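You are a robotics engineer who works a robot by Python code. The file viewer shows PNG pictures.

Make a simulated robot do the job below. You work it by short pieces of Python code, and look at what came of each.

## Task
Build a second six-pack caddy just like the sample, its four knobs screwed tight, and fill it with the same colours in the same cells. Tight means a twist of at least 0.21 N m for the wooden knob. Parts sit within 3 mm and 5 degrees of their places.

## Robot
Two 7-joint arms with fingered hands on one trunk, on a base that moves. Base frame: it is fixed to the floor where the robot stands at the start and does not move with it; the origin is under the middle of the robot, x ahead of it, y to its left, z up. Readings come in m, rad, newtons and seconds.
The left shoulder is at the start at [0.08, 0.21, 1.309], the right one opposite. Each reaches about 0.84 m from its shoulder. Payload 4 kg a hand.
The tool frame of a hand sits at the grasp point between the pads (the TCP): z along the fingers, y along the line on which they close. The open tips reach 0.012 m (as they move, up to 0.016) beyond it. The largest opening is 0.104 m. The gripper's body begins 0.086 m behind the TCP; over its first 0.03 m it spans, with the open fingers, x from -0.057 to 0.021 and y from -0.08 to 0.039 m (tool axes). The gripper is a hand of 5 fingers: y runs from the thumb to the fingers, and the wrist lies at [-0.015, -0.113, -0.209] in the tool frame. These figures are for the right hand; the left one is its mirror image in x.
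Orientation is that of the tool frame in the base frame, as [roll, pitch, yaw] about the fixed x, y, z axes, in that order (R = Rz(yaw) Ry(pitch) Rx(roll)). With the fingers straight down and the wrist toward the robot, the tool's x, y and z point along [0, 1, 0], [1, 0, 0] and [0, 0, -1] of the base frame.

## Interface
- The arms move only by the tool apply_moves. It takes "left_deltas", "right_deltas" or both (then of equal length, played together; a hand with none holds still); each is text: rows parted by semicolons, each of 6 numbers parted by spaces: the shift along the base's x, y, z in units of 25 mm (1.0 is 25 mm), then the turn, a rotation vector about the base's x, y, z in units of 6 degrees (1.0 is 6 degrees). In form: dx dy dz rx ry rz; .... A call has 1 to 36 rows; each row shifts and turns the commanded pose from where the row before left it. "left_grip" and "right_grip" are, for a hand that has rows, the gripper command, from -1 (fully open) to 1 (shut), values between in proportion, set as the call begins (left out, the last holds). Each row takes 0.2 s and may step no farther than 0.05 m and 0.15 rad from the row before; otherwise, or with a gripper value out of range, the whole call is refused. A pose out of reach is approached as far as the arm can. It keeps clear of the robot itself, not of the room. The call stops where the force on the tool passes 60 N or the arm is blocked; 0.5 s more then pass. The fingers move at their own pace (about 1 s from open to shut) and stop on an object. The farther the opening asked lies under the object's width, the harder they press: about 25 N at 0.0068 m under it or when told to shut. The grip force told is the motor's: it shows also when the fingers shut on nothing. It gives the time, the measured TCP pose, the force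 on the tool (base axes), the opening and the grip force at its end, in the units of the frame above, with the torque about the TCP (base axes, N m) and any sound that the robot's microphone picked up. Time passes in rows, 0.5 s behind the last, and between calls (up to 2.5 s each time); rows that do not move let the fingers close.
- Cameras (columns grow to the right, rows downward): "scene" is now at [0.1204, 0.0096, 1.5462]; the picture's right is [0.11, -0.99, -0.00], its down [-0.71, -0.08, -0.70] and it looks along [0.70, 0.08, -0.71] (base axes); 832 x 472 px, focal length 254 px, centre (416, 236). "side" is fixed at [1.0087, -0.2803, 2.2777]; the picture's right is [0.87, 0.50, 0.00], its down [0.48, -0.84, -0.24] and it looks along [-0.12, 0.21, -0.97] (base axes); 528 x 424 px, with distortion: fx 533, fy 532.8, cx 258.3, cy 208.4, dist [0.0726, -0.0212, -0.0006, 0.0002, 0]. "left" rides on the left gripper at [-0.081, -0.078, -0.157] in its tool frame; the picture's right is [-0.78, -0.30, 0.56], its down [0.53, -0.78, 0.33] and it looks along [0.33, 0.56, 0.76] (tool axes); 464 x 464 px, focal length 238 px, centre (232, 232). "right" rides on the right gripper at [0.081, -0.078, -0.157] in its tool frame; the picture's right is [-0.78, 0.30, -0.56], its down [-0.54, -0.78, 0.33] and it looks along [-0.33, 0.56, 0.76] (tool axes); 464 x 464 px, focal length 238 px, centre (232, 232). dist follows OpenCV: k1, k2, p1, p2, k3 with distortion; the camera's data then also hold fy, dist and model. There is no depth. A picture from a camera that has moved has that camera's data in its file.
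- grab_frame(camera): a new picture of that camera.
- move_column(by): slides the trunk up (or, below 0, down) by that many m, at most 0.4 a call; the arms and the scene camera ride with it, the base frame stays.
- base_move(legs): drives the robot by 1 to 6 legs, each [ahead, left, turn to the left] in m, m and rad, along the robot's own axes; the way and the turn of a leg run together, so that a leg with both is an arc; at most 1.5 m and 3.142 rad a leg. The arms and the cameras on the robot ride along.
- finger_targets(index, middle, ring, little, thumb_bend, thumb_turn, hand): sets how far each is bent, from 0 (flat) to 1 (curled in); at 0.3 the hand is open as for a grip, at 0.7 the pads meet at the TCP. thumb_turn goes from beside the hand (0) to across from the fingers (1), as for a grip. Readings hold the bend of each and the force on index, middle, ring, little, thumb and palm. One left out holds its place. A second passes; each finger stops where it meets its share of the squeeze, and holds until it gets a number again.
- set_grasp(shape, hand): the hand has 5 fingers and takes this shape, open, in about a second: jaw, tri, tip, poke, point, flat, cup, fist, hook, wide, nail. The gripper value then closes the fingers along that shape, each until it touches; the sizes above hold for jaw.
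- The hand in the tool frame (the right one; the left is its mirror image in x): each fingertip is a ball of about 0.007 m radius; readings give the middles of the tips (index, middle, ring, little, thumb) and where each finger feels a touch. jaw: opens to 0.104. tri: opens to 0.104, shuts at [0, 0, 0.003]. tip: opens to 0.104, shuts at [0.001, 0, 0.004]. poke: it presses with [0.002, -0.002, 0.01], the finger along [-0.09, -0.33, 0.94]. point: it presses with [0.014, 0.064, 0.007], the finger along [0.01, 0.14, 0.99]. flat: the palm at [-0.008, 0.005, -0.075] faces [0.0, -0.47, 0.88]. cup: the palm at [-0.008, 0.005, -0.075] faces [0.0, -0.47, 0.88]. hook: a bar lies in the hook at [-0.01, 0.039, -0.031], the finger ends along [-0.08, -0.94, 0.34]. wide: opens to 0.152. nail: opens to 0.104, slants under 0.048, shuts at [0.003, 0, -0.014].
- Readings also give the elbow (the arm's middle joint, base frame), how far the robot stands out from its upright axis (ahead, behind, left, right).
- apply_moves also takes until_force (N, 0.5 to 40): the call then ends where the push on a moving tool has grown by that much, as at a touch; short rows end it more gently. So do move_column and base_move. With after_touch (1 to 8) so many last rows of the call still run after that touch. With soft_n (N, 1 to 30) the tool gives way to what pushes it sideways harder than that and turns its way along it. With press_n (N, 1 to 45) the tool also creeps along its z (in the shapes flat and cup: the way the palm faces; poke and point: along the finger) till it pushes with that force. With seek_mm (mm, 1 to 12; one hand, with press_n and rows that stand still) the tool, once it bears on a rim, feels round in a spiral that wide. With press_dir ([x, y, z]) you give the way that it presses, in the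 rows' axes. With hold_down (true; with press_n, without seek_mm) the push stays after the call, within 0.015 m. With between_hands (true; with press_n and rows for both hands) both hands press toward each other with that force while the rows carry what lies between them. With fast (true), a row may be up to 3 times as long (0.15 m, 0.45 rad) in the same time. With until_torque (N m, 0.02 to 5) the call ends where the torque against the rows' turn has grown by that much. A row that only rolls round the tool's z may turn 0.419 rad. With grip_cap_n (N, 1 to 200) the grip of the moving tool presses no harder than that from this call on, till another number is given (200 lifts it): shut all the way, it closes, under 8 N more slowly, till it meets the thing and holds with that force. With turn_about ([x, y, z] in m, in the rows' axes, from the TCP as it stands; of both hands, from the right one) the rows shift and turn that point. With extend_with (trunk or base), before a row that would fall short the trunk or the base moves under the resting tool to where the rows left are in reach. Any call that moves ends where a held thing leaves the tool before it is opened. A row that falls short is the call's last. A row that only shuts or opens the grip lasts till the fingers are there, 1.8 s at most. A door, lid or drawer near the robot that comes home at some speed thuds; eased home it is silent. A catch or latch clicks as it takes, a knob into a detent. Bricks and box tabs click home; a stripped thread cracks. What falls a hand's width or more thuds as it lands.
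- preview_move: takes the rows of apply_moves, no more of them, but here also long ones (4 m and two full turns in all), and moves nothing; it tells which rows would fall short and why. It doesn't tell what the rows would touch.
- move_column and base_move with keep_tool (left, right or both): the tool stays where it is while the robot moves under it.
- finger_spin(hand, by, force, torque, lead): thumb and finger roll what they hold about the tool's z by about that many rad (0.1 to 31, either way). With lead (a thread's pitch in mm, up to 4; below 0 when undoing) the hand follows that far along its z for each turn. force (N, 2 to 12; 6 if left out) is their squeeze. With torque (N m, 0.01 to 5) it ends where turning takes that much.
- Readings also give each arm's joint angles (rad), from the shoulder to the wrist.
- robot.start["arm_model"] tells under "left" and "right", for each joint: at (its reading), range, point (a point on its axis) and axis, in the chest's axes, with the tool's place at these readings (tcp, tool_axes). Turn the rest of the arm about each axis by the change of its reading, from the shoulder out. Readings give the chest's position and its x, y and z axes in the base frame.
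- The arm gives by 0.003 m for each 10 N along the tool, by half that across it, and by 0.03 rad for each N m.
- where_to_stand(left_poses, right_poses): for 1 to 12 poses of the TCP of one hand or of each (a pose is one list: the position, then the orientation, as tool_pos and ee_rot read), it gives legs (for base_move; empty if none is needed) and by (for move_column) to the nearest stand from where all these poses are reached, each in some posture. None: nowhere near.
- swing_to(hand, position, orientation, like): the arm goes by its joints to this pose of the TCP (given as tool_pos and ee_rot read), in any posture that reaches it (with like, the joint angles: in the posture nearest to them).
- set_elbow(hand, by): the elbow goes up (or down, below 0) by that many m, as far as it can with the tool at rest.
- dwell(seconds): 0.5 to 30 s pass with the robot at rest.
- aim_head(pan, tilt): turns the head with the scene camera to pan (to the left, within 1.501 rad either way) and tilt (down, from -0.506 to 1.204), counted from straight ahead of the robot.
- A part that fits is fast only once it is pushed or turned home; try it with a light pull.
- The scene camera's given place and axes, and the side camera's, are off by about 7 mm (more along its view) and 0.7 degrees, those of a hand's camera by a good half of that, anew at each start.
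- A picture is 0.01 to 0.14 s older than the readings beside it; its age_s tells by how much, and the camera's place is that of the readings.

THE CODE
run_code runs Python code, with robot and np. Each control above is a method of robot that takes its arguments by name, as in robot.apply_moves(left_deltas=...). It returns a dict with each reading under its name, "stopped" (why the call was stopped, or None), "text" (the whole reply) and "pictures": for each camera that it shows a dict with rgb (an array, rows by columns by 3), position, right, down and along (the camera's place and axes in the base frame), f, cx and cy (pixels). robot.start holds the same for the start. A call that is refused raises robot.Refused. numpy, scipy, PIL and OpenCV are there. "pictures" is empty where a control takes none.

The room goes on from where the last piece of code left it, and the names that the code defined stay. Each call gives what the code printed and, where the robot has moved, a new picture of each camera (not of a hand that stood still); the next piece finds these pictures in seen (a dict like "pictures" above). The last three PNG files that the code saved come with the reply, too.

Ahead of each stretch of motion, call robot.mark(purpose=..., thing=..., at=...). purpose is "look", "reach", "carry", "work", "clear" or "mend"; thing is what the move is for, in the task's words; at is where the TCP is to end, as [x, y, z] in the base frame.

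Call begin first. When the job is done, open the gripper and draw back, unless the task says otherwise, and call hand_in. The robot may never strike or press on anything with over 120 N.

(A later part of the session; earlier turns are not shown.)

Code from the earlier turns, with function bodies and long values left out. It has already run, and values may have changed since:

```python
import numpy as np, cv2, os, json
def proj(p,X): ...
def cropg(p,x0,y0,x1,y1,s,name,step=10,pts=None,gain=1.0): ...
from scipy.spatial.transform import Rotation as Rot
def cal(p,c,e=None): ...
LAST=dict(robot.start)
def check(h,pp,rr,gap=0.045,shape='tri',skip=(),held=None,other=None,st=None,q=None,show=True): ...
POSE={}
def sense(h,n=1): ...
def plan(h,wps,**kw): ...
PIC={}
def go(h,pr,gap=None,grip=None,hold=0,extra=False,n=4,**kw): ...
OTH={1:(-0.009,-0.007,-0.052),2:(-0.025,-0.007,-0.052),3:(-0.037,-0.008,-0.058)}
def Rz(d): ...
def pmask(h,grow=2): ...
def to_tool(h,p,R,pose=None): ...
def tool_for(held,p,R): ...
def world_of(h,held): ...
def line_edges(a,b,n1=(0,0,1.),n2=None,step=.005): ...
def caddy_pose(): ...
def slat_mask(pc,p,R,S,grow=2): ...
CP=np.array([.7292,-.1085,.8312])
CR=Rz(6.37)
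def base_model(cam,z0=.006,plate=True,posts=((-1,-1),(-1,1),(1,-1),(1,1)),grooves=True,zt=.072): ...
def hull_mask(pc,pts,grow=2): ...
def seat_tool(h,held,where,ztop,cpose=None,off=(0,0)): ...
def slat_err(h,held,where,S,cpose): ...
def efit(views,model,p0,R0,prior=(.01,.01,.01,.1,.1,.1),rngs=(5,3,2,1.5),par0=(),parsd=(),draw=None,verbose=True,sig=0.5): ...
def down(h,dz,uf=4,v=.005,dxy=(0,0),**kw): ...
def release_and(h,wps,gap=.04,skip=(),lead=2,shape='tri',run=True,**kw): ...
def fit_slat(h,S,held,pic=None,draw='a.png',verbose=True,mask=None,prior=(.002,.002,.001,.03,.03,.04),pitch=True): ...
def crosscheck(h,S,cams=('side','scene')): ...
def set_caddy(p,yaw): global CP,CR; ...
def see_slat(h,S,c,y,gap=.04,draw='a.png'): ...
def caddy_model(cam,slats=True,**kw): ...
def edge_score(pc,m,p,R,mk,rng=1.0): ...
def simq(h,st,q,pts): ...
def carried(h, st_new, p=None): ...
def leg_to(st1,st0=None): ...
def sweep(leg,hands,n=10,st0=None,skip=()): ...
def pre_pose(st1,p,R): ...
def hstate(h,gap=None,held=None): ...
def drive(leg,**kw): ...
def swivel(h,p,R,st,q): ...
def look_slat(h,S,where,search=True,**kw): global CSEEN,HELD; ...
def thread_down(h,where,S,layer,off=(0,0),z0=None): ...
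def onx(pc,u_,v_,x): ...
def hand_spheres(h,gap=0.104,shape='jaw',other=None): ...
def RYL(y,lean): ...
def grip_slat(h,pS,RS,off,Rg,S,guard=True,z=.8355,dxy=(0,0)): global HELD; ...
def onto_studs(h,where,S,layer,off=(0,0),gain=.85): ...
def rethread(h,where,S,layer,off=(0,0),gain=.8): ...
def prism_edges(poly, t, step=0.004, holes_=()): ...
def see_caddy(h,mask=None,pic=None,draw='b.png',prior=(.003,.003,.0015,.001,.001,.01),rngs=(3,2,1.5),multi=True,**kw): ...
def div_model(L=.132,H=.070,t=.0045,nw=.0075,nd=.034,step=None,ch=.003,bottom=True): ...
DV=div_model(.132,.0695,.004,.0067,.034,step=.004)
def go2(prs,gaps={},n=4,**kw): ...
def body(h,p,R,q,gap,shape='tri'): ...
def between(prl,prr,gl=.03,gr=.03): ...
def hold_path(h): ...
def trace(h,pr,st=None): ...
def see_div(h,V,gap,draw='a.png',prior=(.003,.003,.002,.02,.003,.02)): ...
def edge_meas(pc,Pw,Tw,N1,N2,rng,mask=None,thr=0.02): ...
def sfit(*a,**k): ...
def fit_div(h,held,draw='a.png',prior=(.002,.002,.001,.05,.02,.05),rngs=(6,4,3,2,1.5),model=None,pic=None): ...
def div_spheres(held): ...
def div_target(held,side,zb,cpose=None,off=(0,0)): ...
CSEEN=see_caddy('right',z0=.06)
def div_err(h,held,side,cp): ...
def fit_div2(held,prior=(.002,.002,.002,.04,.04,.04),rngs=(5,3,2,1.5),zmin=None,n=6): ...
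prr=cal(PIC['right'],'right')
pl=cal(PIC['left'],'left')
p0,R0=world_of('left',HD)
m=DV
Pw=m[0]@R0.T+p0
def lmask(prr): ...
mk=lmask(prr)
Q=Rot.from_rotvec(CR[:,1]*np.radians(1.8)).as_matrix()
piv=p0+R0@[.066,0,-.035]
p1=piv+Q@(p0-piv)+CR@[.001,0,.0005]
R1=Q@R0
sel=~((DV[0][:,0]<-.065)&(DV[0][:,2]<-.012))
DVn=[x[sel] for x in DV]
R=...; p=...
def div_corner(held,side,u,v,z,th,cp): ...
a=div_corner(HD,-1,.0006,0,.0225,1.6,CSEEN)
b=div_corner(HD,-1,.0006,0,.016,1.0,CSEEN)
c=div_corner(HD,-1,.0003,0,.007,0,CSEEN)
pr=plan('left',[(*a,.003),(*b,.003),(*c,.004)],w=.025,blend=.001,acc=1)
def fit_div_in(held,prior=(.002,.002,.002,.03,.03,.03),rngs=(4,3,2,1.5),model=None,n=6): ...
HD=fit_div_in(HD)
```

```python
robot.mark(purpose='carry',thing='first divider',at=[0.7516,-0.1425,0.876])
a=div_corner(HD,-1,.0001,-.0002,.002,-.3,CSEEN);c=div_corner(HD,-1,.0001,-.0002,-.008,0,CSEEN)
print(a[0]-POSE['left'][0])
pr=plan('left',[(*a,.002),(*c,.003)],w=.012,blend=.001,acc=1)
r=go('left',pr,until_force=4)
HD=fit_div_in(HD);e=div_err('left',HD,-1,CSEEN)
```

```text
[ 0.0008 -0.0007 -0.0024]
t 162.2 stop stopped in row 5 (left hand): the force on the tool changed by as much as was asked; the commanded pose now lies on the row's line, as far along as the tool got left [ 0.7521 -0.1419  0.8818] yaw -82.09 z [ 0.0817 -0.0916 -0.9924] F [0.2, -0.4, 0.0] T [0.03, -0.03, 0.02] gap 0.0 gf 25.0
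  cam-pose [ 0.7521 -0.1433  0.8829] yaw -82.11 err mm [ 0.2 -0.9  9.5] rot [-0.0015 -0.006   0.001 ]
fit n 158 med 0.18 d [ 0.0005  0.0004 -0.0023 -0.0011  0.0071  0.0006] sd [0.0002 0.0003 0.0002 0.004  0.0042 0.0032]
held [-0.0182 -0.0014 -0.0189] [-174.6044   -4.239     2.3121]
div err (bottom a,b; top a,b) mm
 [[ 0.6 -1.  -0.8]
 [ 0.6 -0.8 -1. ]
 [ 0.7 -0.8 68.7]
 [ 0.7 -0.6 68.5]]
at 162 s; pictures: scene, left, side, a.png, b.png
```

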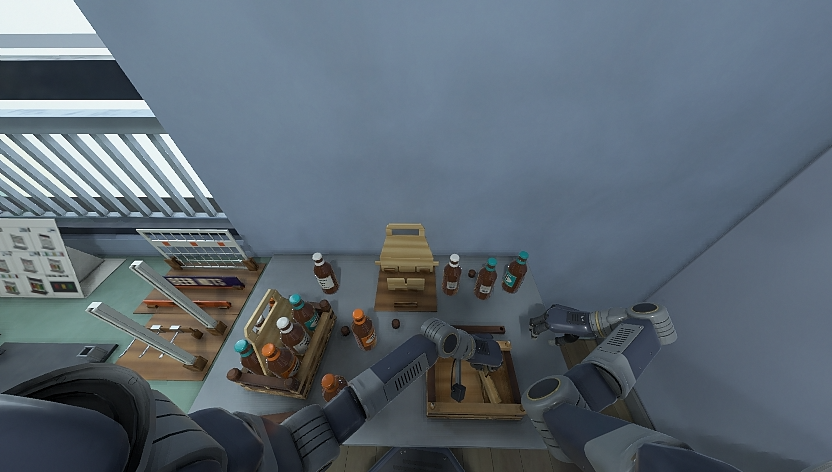

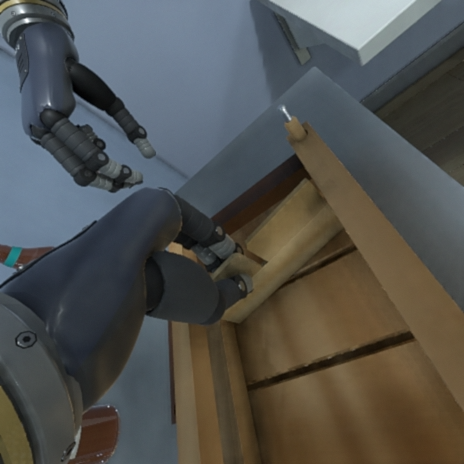

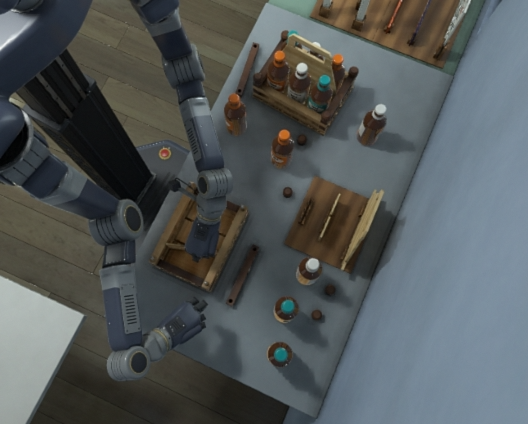

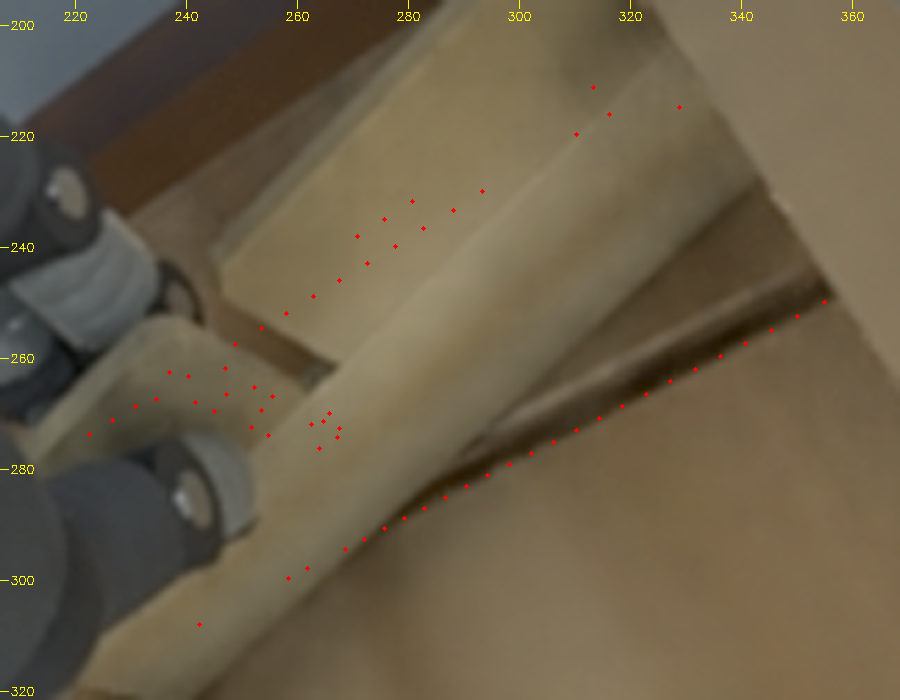

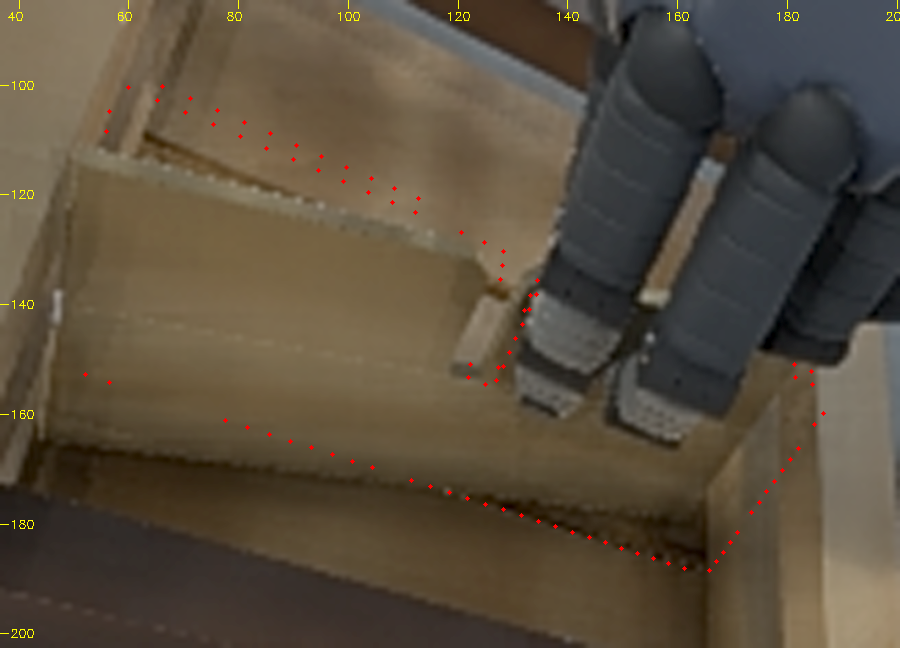

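```python
print({k:LAST[k] for k in LAST if k.startswith('left_')})
pl=cal(PIC['left'],'left');prr=cal(PIC['right'],'right');mk=lmask(prr)
p0,R0=world_of('left',HD);best=None
for a_ in (10,13,16,19):
    Q=Rz(a_);piv=POSE['left'][0];p1=piv+Q@(p0-piv);R1=Q@R0
    p,R,_=efit([(pl,pmask('left',3)),(prr,mk)],DVn,p1+[0,0,.001],R1,prior=(.003,.003,.002,.05,.03,.04),rngs=(6,4,3,2,1.5),verbose=False)
    s=edge_score(pl,DVn,p,R,pmask('left',3))+edge_score(prr,DVn,p,R,mk);print(a_,s,Rot.from_matrix(CR.T@R).as_euler('xyz',True))
    if best is None or s>best[0]: best=(s,p,R)
p,R,_=efit([(pl,pmask('left',3)),(prr,mk)],DVn,best[1],best[2],prior=(.003,.003,.002,.05,.03,.04),rngs=(2,1.5),draw=['a.png','b.png'])
HDx=to_tool('left',p,R);print(HDx[0],Rot.from_matrix(HDx[1]).as_euler('xyz',True));e=div_err('left',HDx,-1,CSEEN)
```

```text
{'left_tool_pos': [0.7521, -0.1419, 0.8818], 'left_ee_rot': [3.039, -0.068, 0.145], 'left_ft_force': [0.2, -0.4, 0.0], 'left_torque': [0.03, -0.03, 0.02], 'left_finger_gap': 0.0, 'left_grip_force': 25.0, 'left_shape': 'tri', 'left_bend': [0.7, 0.71, 1.0, 1.0, 0.69, 1.0], 'left_finger forces': [18.8, 9.4, 0.0, 0.0, 28.3, 0.1], 'left_fingertips': [[-0.0092, 0.0062, 0.0043], [0.0087, 0.0035, 0.0029], [0.0245, -0.0044, -0.0647], [0.0374, -0.005, -0.0698], [-0.0055, -0.0082, 0.0015]], 'left_joint angles': [-0.36, 0.246, -0.438, 1.204, 0.632, -0.84, -0.927], 'left_elbow': [0.5168, 0.2015, 1.1029], 'left_mean force': [0.61, 0.12, 0.24], 'left_touch': [[-0.0104, 0.0025, 0.0046], [0.008, -0.0016, 0.0018], None, None, [-0.0036, -0.003, 0.0033]]}
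10 150.60878975475296 [ 2.2758  0.2638 15.66  ]
13 150.661697592954 [ 2.273   0.2549 15.6674]
16 149.6562761519312 [ 2.2708  0.2551 15.674 ]
19 150.64369706574843 [ 2.2685  0.2554 15.6795]
fit n 202 med 0.16 d [ 0.     -0.     -0.      0.0001  0.0001  0.    ] sd [0.0001 0.0001 0.0001 0.0019 0.0022 0.0017]
[-0.0221  0.0059 -0.0211] [-171.2371   -2.7806  -13.2041]
div err (bottom a,b; top a,b) mm
 [[ -1.8 -23.1   2.2]
 [ -6.7  12.5   1.5]
 [ -0.7 -25.7  71.6]
 [ -5.6   9.9  71. ]]
at 162 s; pictures: a.png, b.png
```

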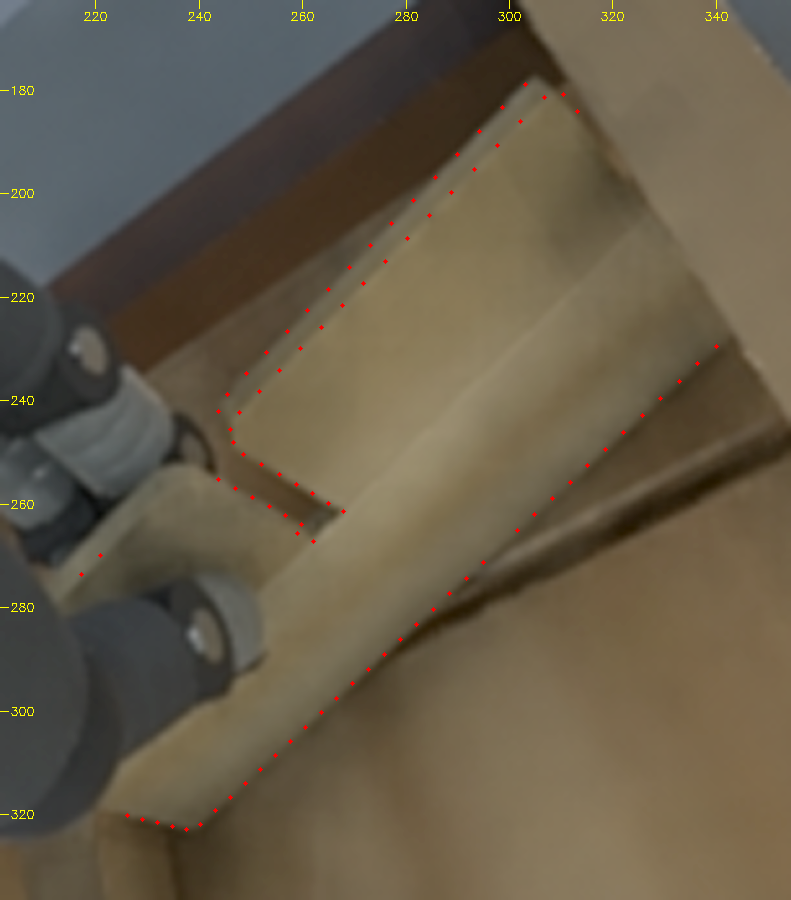

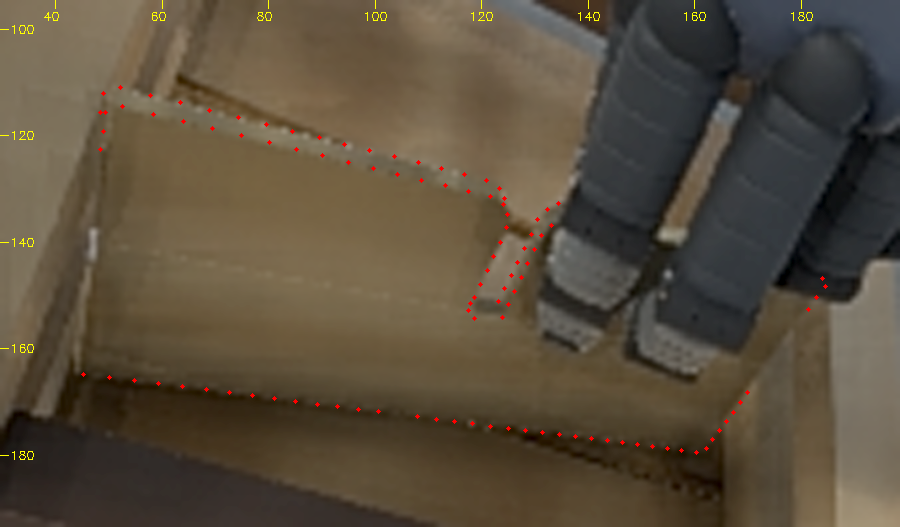

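```python
def dmask(pc,p,R,grow=3):
    P_=np.array([[x,y,z] for x in(-.066,.066) for y in(-.002,.002) for z in(0,-.0695)])@R.T+p;m=np.zeros((464,464),np.uint8)
    cv2.fillConvexPoly(m,cv2.convexHull(proj(pc,P_).astype(np.int32)),1);return cv2.dilate(m,np.ones((2*grow+1,)*2,np.uint8))>0
CS2=see_caddy('right',z0=.06,mask=mk|dmask(prr,p,R),draw='b.png')
print(CSEEN[0]-CS2[0])
```

```text
[(163, [-0.5, -1.6, 1.0]), (162, [-0.5, -1.6, 1.0]), (162, [-0.5, -1.5, 1.0]), (162, [-0.5, -1.5, 1.0]), (162, [-0.5, -1.5, 1.0])]
caddy [ 0.7278 -0.1101  0.8333] [-0.1343 -0.0443  5.2653] score 163
[ 0.0007  0.0018 -0.0016]
at 162 s; pictures: b.png
```

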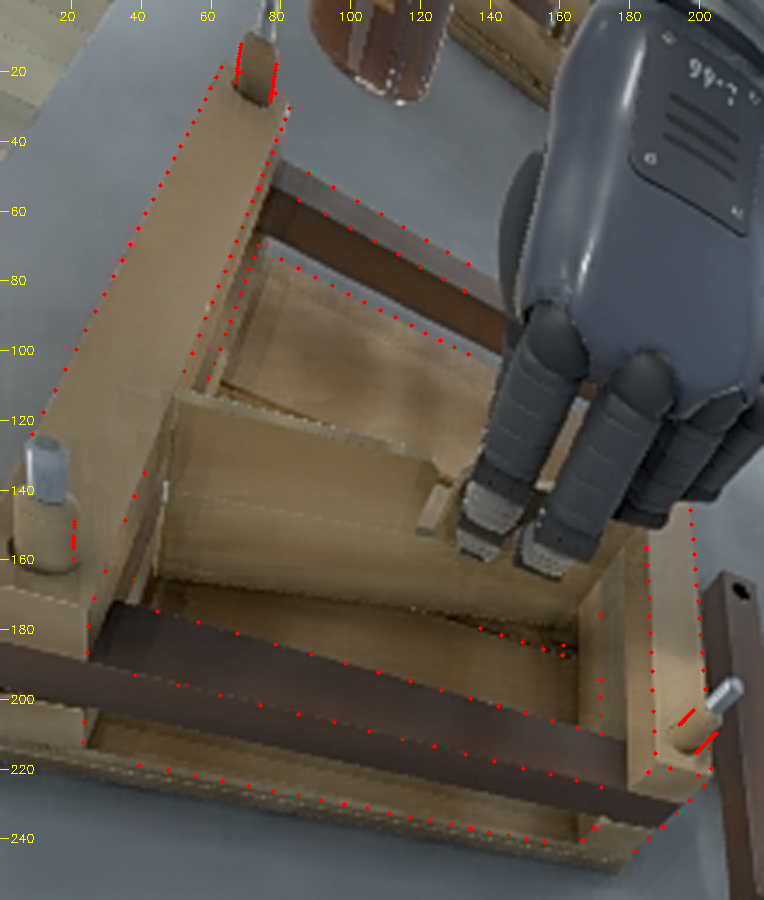

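```python
CSEEN=(np.array([.728,-.1090,.8323]),Rz(5.35));HD=HDx
robot.mark(purpose='mend',thing='first divider',at=[0.751,-0.138,0.885])
def div_pose(held,side,u,v,z,yaw,cp,roll=0,th=0):
    Rc=Rz(np.degrees(np.arctan2(cp[1][1,0],cp[1][0,0])));R=Rc@Rz(yaw)@Rot.from_euler('xy',[roll,th],degrees=True).as_matrix()
    c=cp[0]+Rc@[u,side*.034+v,z];return tool_for(held,c-R@[0,0,-.0695],R)
a=div_pose(HD,-1,-.0005,-.003,.0035,11,CSEEN,roll=1.5);b=div_pose(HD,-1,.0003,0,.0035,0,CSEEN)
print(a[0]-POSE['left'][0],b[0],Rot.from_matrix(b[1]).as_euler('xyz',True))
pr=plan('left',[(*a,.003),(*b,.003)],w=.04,blend=.002,acc=1.5)
check('left',*pr,gap=.004,other=OTH)
r=go('left',pr,until_force=6,extra=True)
HD=fit_div_in(HD,rngs=(6,4,3,2,1.5));e=div_err('left',HD,-1,CSEEN)
```

```text
[0.0028 0.0006 0.0024] [ 0.7555 -0.143   0.8854] [172.078   -4.6735  -7.3172]
rows 9 ikerr 0.000 marg 1.02 q_end [-0.32  0.35 -0.45  1.07  0.89 -0.99 -1.32] [(0.026, 'sl5', 'f1', 3), (0.038, 'sl1', 'f1', 1), (0.042, 'sl3', 'f0', 1), (0.047, 'Pfr', 'f1', 1)]
t 164.5 stop None left [ 0.7546 -0.1427  0.8834] yaw -98.02 z [ 0.0574 -0.1497 -0.9871] F [-0.4, 1.2, -0.1] T [0.01, 0.01, -0.01] gap 0.0 gf 24.8
  q [-0.314, 0.344, -0.445, 1.08, 0.888, -0.99, -1.319] elbow [0.546, 0.1958, 1.1121] chest [0.3872, 0.0005, 1.3984] ff [9.6, 12.6, 0.0, 0.0, 22.0, 0.0] tips [[-0.005, 0.0045, 0.0035], [0.0095, 0.006, 0.0045], [0.0245, -0.0044, -0.0647], [0.0374, -0.005, -0.0698], [0.004, -0.0083, 0.0022]]
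  cam-pose [ 0.7543 -0.1432  0.8843] yaw -97.89 err mm [-1.2 -0.2 -1.1] rot [-0.0018  0.0059  0.0006]
fit n 155 med 0.18 d [ 0.0009 -0.0007 -0.0041 -0.0032  0.0025  0.0079] sd [0.0003 0.0002 0.0001 0.0042 0.0036 0.0027]
held [-0.0215  0.0058 -0.017 ] [-171.3949   -2.8544  -13.6744]
div err (bottom a,b; top a,b) mm
 [[-0.5 -1.7 -1. ]
 [-0.5 -0.5 -2.1]
 [ 0.1 -1.4 68.5]
 [ 0.1 -0.2 67.4]]
at 165 s; pictures: scene, left, side, a.png, b.png
```

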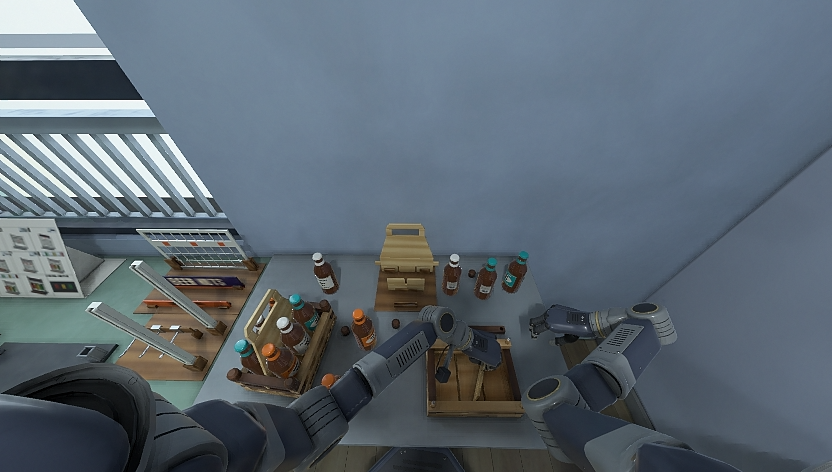

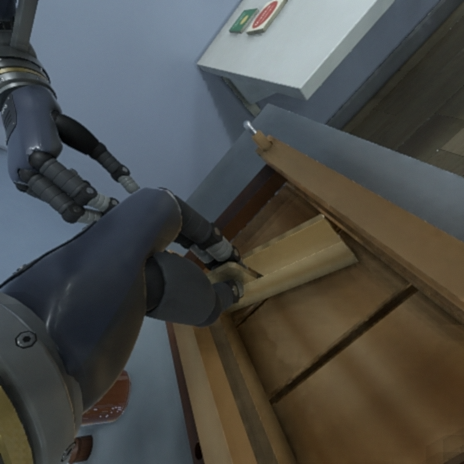

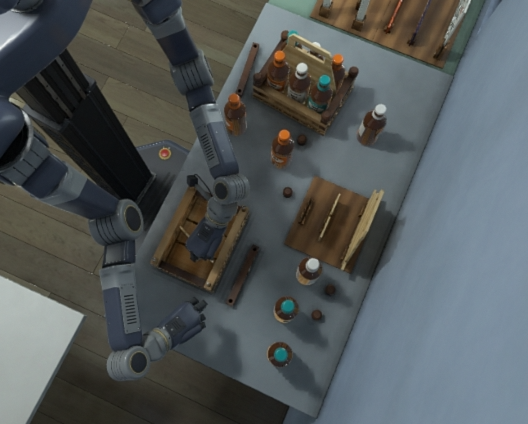

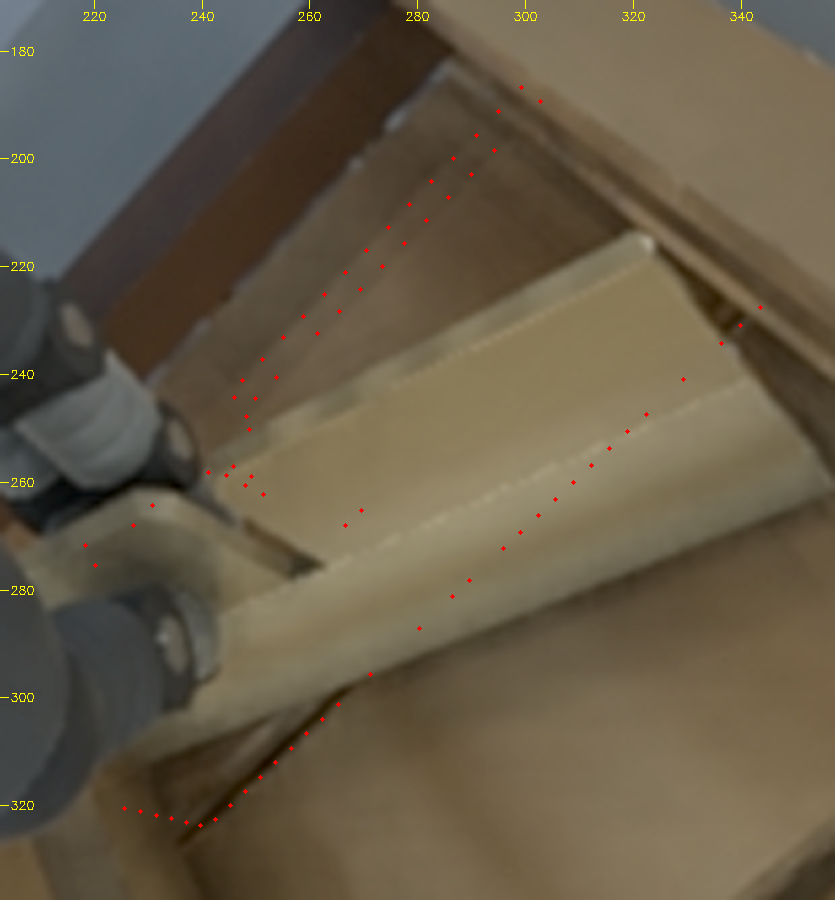

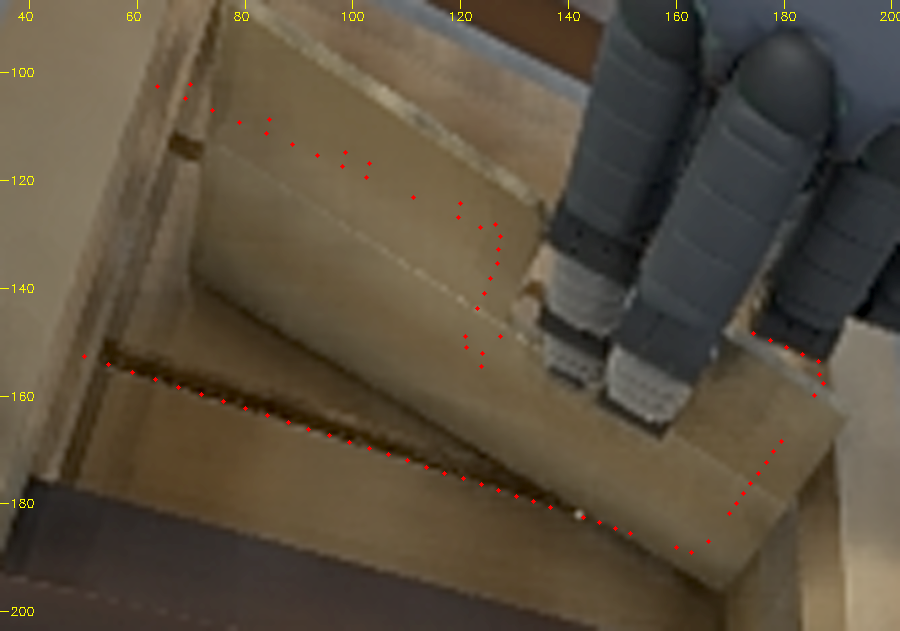

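```python
def refit_div(held,yaws=(-20,-15,-10,-5,0,5,10,15,20),n=6,caddy=True,z0=.06):
    global CSEEN
    PIC['left']=sense('left',n);PIC['right']=sense('right',n);pl=cal(PIC['left'],'left');prr=cal(PIC['right'],'right');mk=lmask(prr);ml=pmask('left',3)
    p0,R0=world_of('left',held);res=[]
    for a_ in yaws:
        Q=Rz(a_);piv=POSE['left'][0];p1=piv+Q@(p0-piv);R1=Q@R0
        p,R,_=efit([(pl,ml),(prr,mk)],DVn,p1,R1,prior=(.003,.003,.002,.05,.03,.05),rngs=(7,5,3,2,1.5),verbose=False)
        res.append((edge_score(pl,DVn,p,R,ml)+edge_score(prr,DVn,p,R,mk),p,R,a_))
    res.sort(key=lambda x:-x[0]);print([(round(s),a_,round(Rot.from_matrix(CR.T@R).as_euler('xyz',True)[2],1)) for s,p,R,a_ in res[:5]])
    p,R,_=efit([(pl,ml),(prr,mk)],DVn,res[0][1],res[0][2],prior=(.003,.003,.002,.05,.03,.04),rngs=(2,1.5),draw=['a.png','b.png'])
    hd=to_tool('left',p,R);print('held',hd[0],Rot.from_matrix(hd[1]).as_euler('xyz',True))
    if caddy: CSEEN=see_caddy('right',z0=z0,mask=mk|dmask(prr,p,R),draw='c.png')
    return hd
HD0=(np.array([-0.0186,-0.0008,-0.0212]),Rot.from_euler('xyz',[-174.5,-3.8,2.4],degrees=True).as_matrix())
HD=refit_div(HD0,yaws=(-10,-6,-3,0,3));e=div_err('left',HD,-1,CSEEN)
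print(LAST['left_touch'],LAST['left_finger forces'])
```

```text
[(145, 3, np.float64(-20.2)), (145, 0, np.float64(-20.2)), (145, -3, np.float64(-20.2)), (145, -6, np.float64(-20.2)), (145, -10, np.float64(-20.2))]
fit n 187 med 0.15 d [-0.     -0.      0.      0.0001 -0.0001 -0.0002] sd [0.0001 0.0001 0.0001 0.0017 0.0022 0.0018]
held [-0.0163 -0.0008 -0.0214] [-170.8554   -3.9015    6.9864]
[(181, [3.9, -1.9, 0.8]), (175, [3.9, -1.7, 0.7]), (131, [2.7, -2.7, 1.0]), (119, [1.5, -0.4, -1.2]), (119, [1.5, -0.4, -1.3])]
caddy [ 0.7322 -0.1104  0.8331] [-0.1371 -0.0901  5.9492] score 181
div err (bottom a,b; top a,b) mm
 [[  8.7  31.5   0. ]
 [  0.1 -15.1   3. ]
 [  6.4  30.   69.5]
 [ -2.1 -16.6  72.5]]
[[-0.0046, 0.0004, 0.0032], [0.0095, 0.0019, 0.0029], None, None, [0.0035, -0.0024, 0.0031]] [9.6, 12.6, 0.0, 0.0, 22.0, 0.0]
at 165 s; pictures: a.png, b.png, c.png
```

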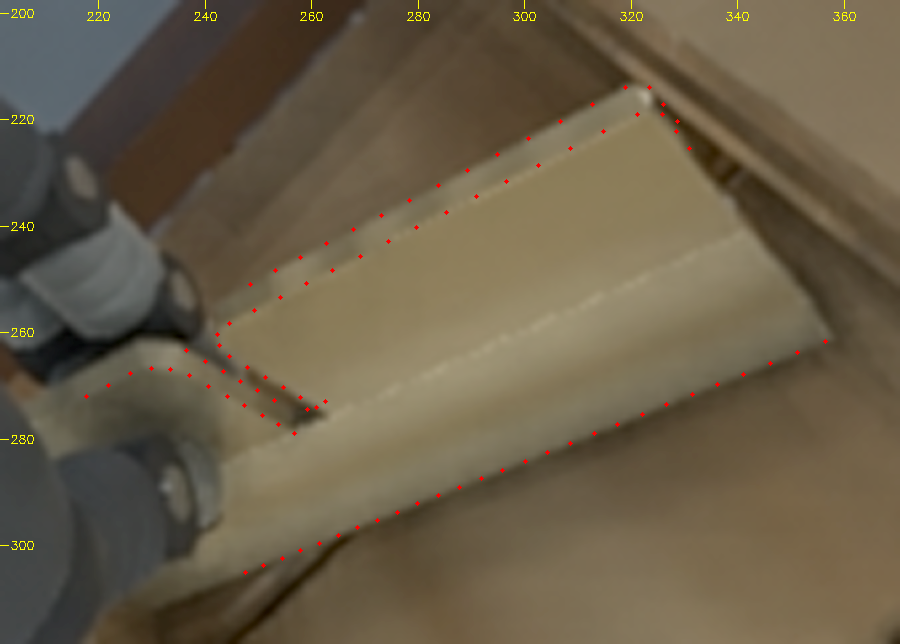

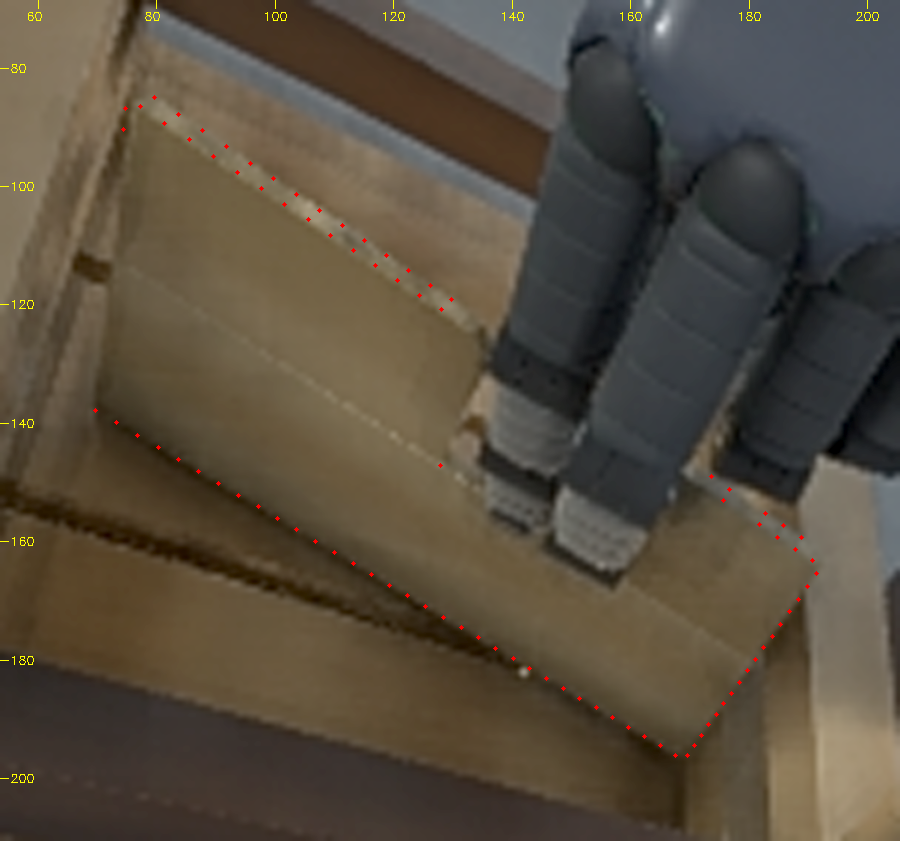

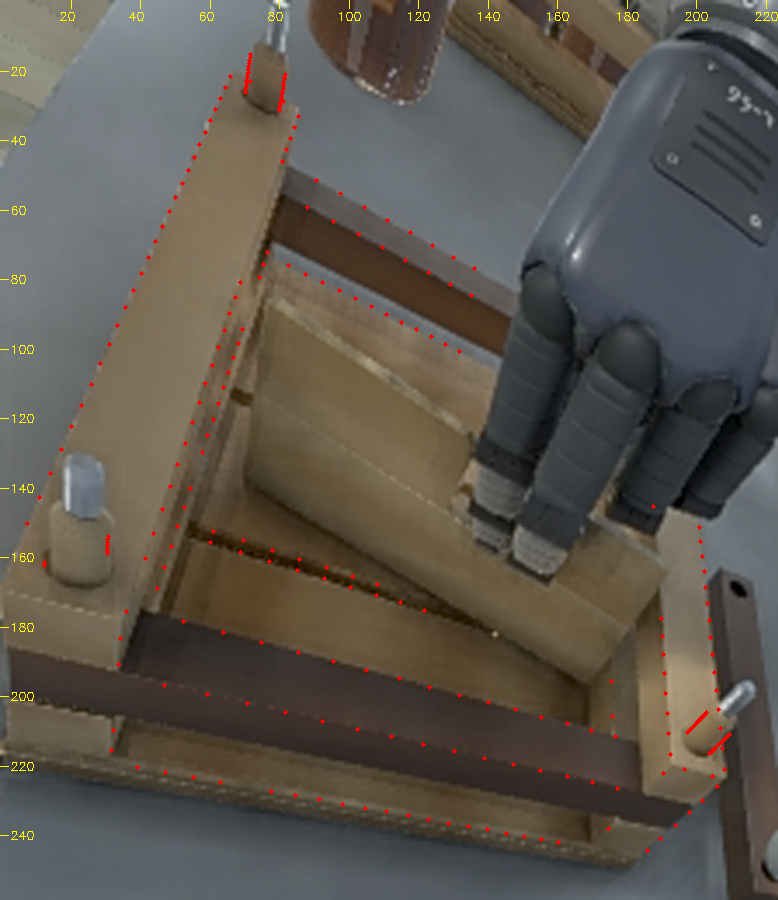

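```python
CSEEN=(np.array([.7322,-.1099,.8323]),Rz(5.9))
HDg=(np.array([-0.0175,-0.0008,-0.0214]),Rot.from_euler('xyz',[-171.5,-3.9,5],degrees=True).as_matrix())
robot.mark(purpose='mend',thing='first divider',at=[0.753,-0.144,0.886])
a=div_pose(HDg,-1,.002,.005,.004,-13,CSEEN,roll=.8,th=-.6);b=div_pose(HDg,-1,0,0,.004,0,CSEEN)
print(a[0]-POSE['left'][0],b[0],Rot.from_matrix(b[1]).as_euler('xyz',True))
pr=plan('left',[(*a,.003),(*b,.003)],w=.05,blend=.002,acc=1.5)
check('left',*pr,gap=.004,other=OTH)
r=go('left',pr,until_force=6,extra=True,grip_cap_n=10)
HD=refit_div(HDg,yaws=(-8,-4,0,4,8));e=div_err('left',HD,-1,CSEEN)
```

```text
[ 0.0008 -0.0006  0.0016] [ 0.7547 -0.144   0.8858] [171.1798  -3.1029  11.4293]
rows 9 ikerr 0.000 marg 1.03 q_end [-0.35  0.22 -0.42  1.21  0.67 -0.79 -0.93] [(0.025, 'sl5', 'f1', 7), (0.038, 'sl1', 'f1', 8), (0.043, 'sl3', 'f1', 1), (0.044, 'Pfr', 'f1', 9)]
t 166.7 stop None left [ 0.754  -0.143   0.8867] yaw -79.20 z [ 0.0898 -0.136  -0.9866] F [-1.1, 0.1, -0.1] T [-0.01, 0.01, 0.03] gap 0.0001 gf 9.8
  q [-0.351, 0.22, -0.422, 1.222, 0.66, -0.794, -0.927] elbow [0.509, 0.2049, 1.1023] chest [0.3868, 0.0005, 1.3983] ff [4.1, 5.5, 0.0, 0.0, 9.5, 0.0] tips [[-0.0089, 0.0056, 0.0042], [0.0074, 0.0044, 0.0029], [0.0245, -0.0044, -0.0647], [0.0374, -0.005, -0.0698], [-0.0017, -0.0101, 0.0031]]
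  cam-pose [ 0.7557 -0.1437  0.8863] yaw -79.19 err mm [0.9 0.3 0.5] rot [ 0.0049 -0.0074 -0.0011]
[(132, 0, np.float64(6.0)), (104, 8, np.float64(5.9)), (104, 4, np.float64(5.9)), (78, -4, np.float64(-1.2)), (78, -8, np.float64(-0.9))]
fit n 208 med 0.20 d [-0.      0.0001 -0.     -0.0004  0.0002  0.0018] sd [0.0001 0.0001 0.0001 0.0018 0.0025 0.002 ]
held [-0.0199 -0.0012 -0.0211] [-175.8679   -3.7666   -0.8106]
[(166, [3.8, -1.8, 0.9]), (161, [3.9, -1.6, 0.8]), (130, [3.0, -2.9, 1.7]), (123, [2.7, -2.8, 1.4]), (118, [2.6, -2.2, 0.8])]
caddy [ 0.7322 -0.1103  0.8332] [-0.137  -0.0716  5.9144] score 166
div err (bottom a,b; top a,b) mm
 [[ -1.  -11.4   3.5]
 [ -1.7   1.7   2.8]
 [ -1.1  -6.1  72.8]
 [ -1.8   7.   72.1]]
at 167 s; pictures: scene, left, side, a.png, b.png, c.png
```

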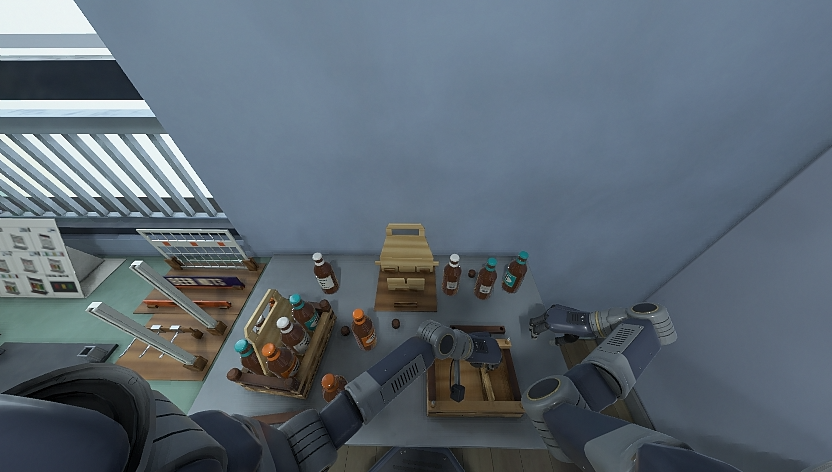

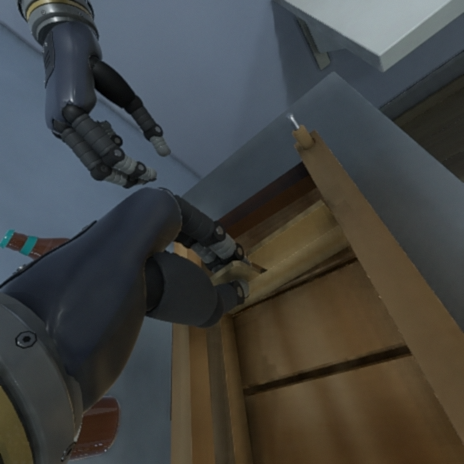

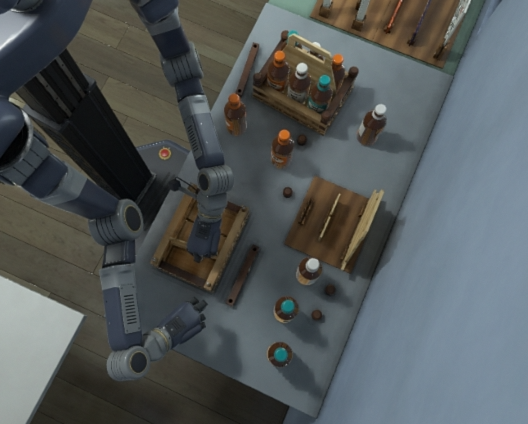

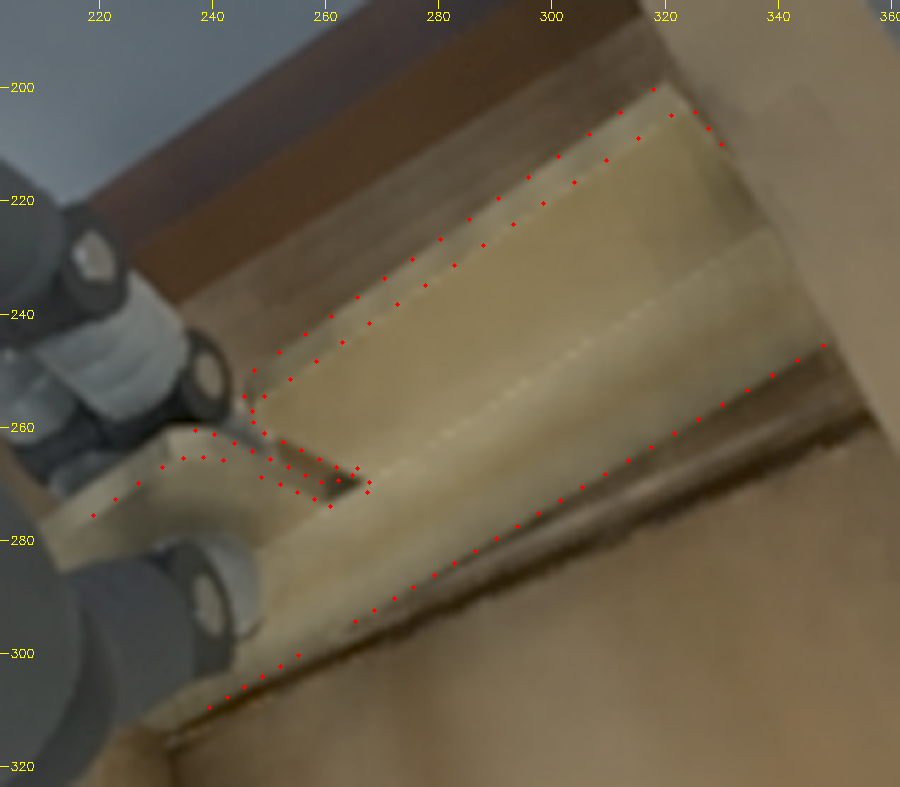

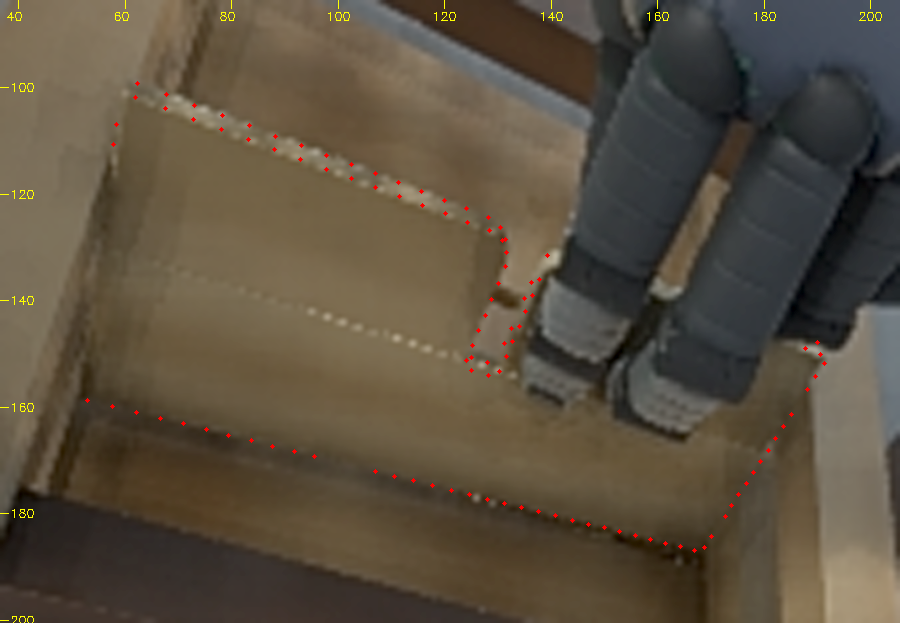

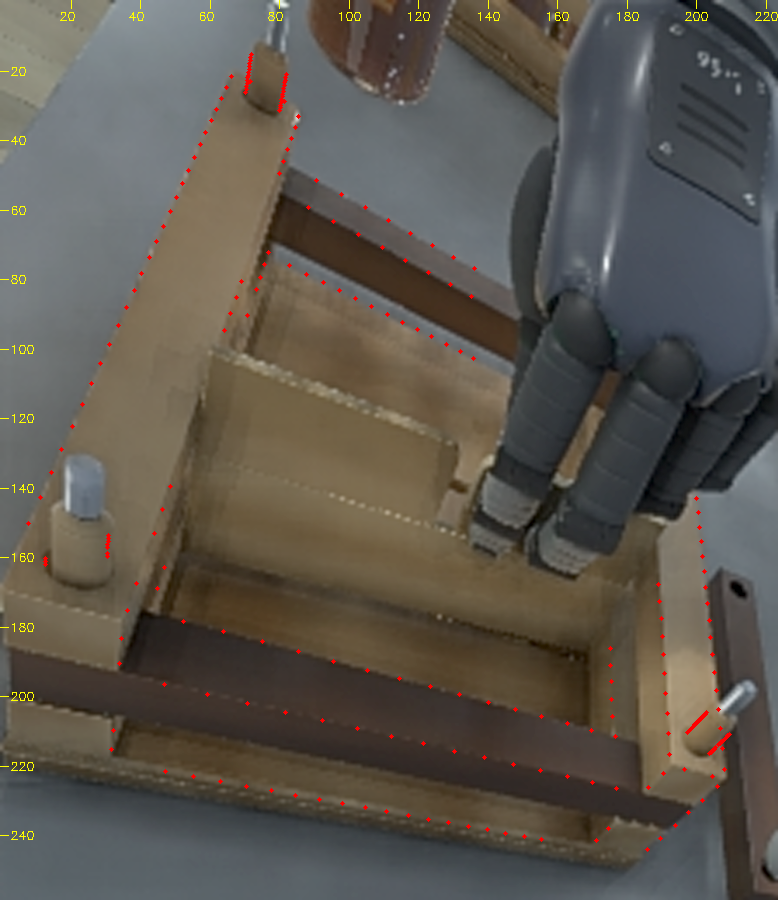

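```python
CSEEN=(np.array([.7322,-.1099,.8326]),Rz(5.9))
robot.mark(purpose='mend',thing='first divider',at=[0.755,-0.144,0.885])
b=div_pose(HD,-1,0,0,.003,.6,CSEEN)
print(b[0]-POSE['left'][0],b[0],Rot.from_matrix(b[1]).as_euler('xyz',True))
pr=plan('left',[(*b,.002)],w=.03,blend=.002,acc=1.5)
r=go('left',pr,until_force=5,extra=True)
HD=refit_div(HD,yaws=(-3,0,3));e=div_err('left',HD,-1,CSEEN)
```

```text
[ 0.0014 -0.0005 -0.0008] [ 0.7571 -0.1442  0.8855] [175.9125  -3.815    5.9615]
t 168.1 stop None left [ 0.7578 -0.1439  0.8848] yaw -83.95 z [ 0.0676 -0.0675 -0.9954] F [-0.7, -0.2, 0.3] T [0.0, 0.01, -0.02] gap 0.0002 gf 10.5
  q [-0.367, 0.291, -0.443, 1.176, 0.644, -0.888, -0.932] elbow [0.5273, 0.1951, 1.1101] chest [0.3871, 0.0004, 1.3984] ff [4.3, 5.0, 0.1, 0.0, 9.2, 0.1] tips [[-0.0089, 0.0056, 0.0042], [0.009, 0.005, 0.0035], [0.0245, -0.0044, -0.0647], [0.0374, -0.005, -0.0698], [-0.0001, -0.0094, 0.003]]
  cam-pose [ 0.7563 -0.1453  0.8852] yaw -83.97 err mm [-0.8 -1.1 -0.3] rot [-0.0039  0.0079  0.0053]
[(145, 3, np.float64(1.2)), (145, 0, np.float64(1.2)), (142, -3, np.float64(1.2))]
fit n 206 med 0.21 d [ 0.      0.      0.     -0.0001 -0.0001 -0.0001] sd [0.0001 0.0001 0.0001 0.0018 0.0025 0.0018]
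held [-0.0199 -0.0013 -0.0214] [-175.6093   -3.9499   -0.6982]
[(171, [3.9, -1.7, 0.9]), (170, [4.1, -1.2, 0.4]), (130, [2.8, -2.1, 0.8]), (121, [2.5, -2.2, 0.8]), (114, [1.7, -0.1, -1.1])]
caddy [ 0.7322 -0.1102  0.8332] [-0.1486 -0.0548  5.9281] score 171
div err (bottom a,b; top a,b) mm
 [[-1.6 -1.4  3.2]
 [-1.6  0.3  1.6]
 [-0.8 -1.7 72.7]
 [-0.8  0.1 71.1]]
at 168 s; pictures: scene, left, side, a.png, b.png, c.png
```

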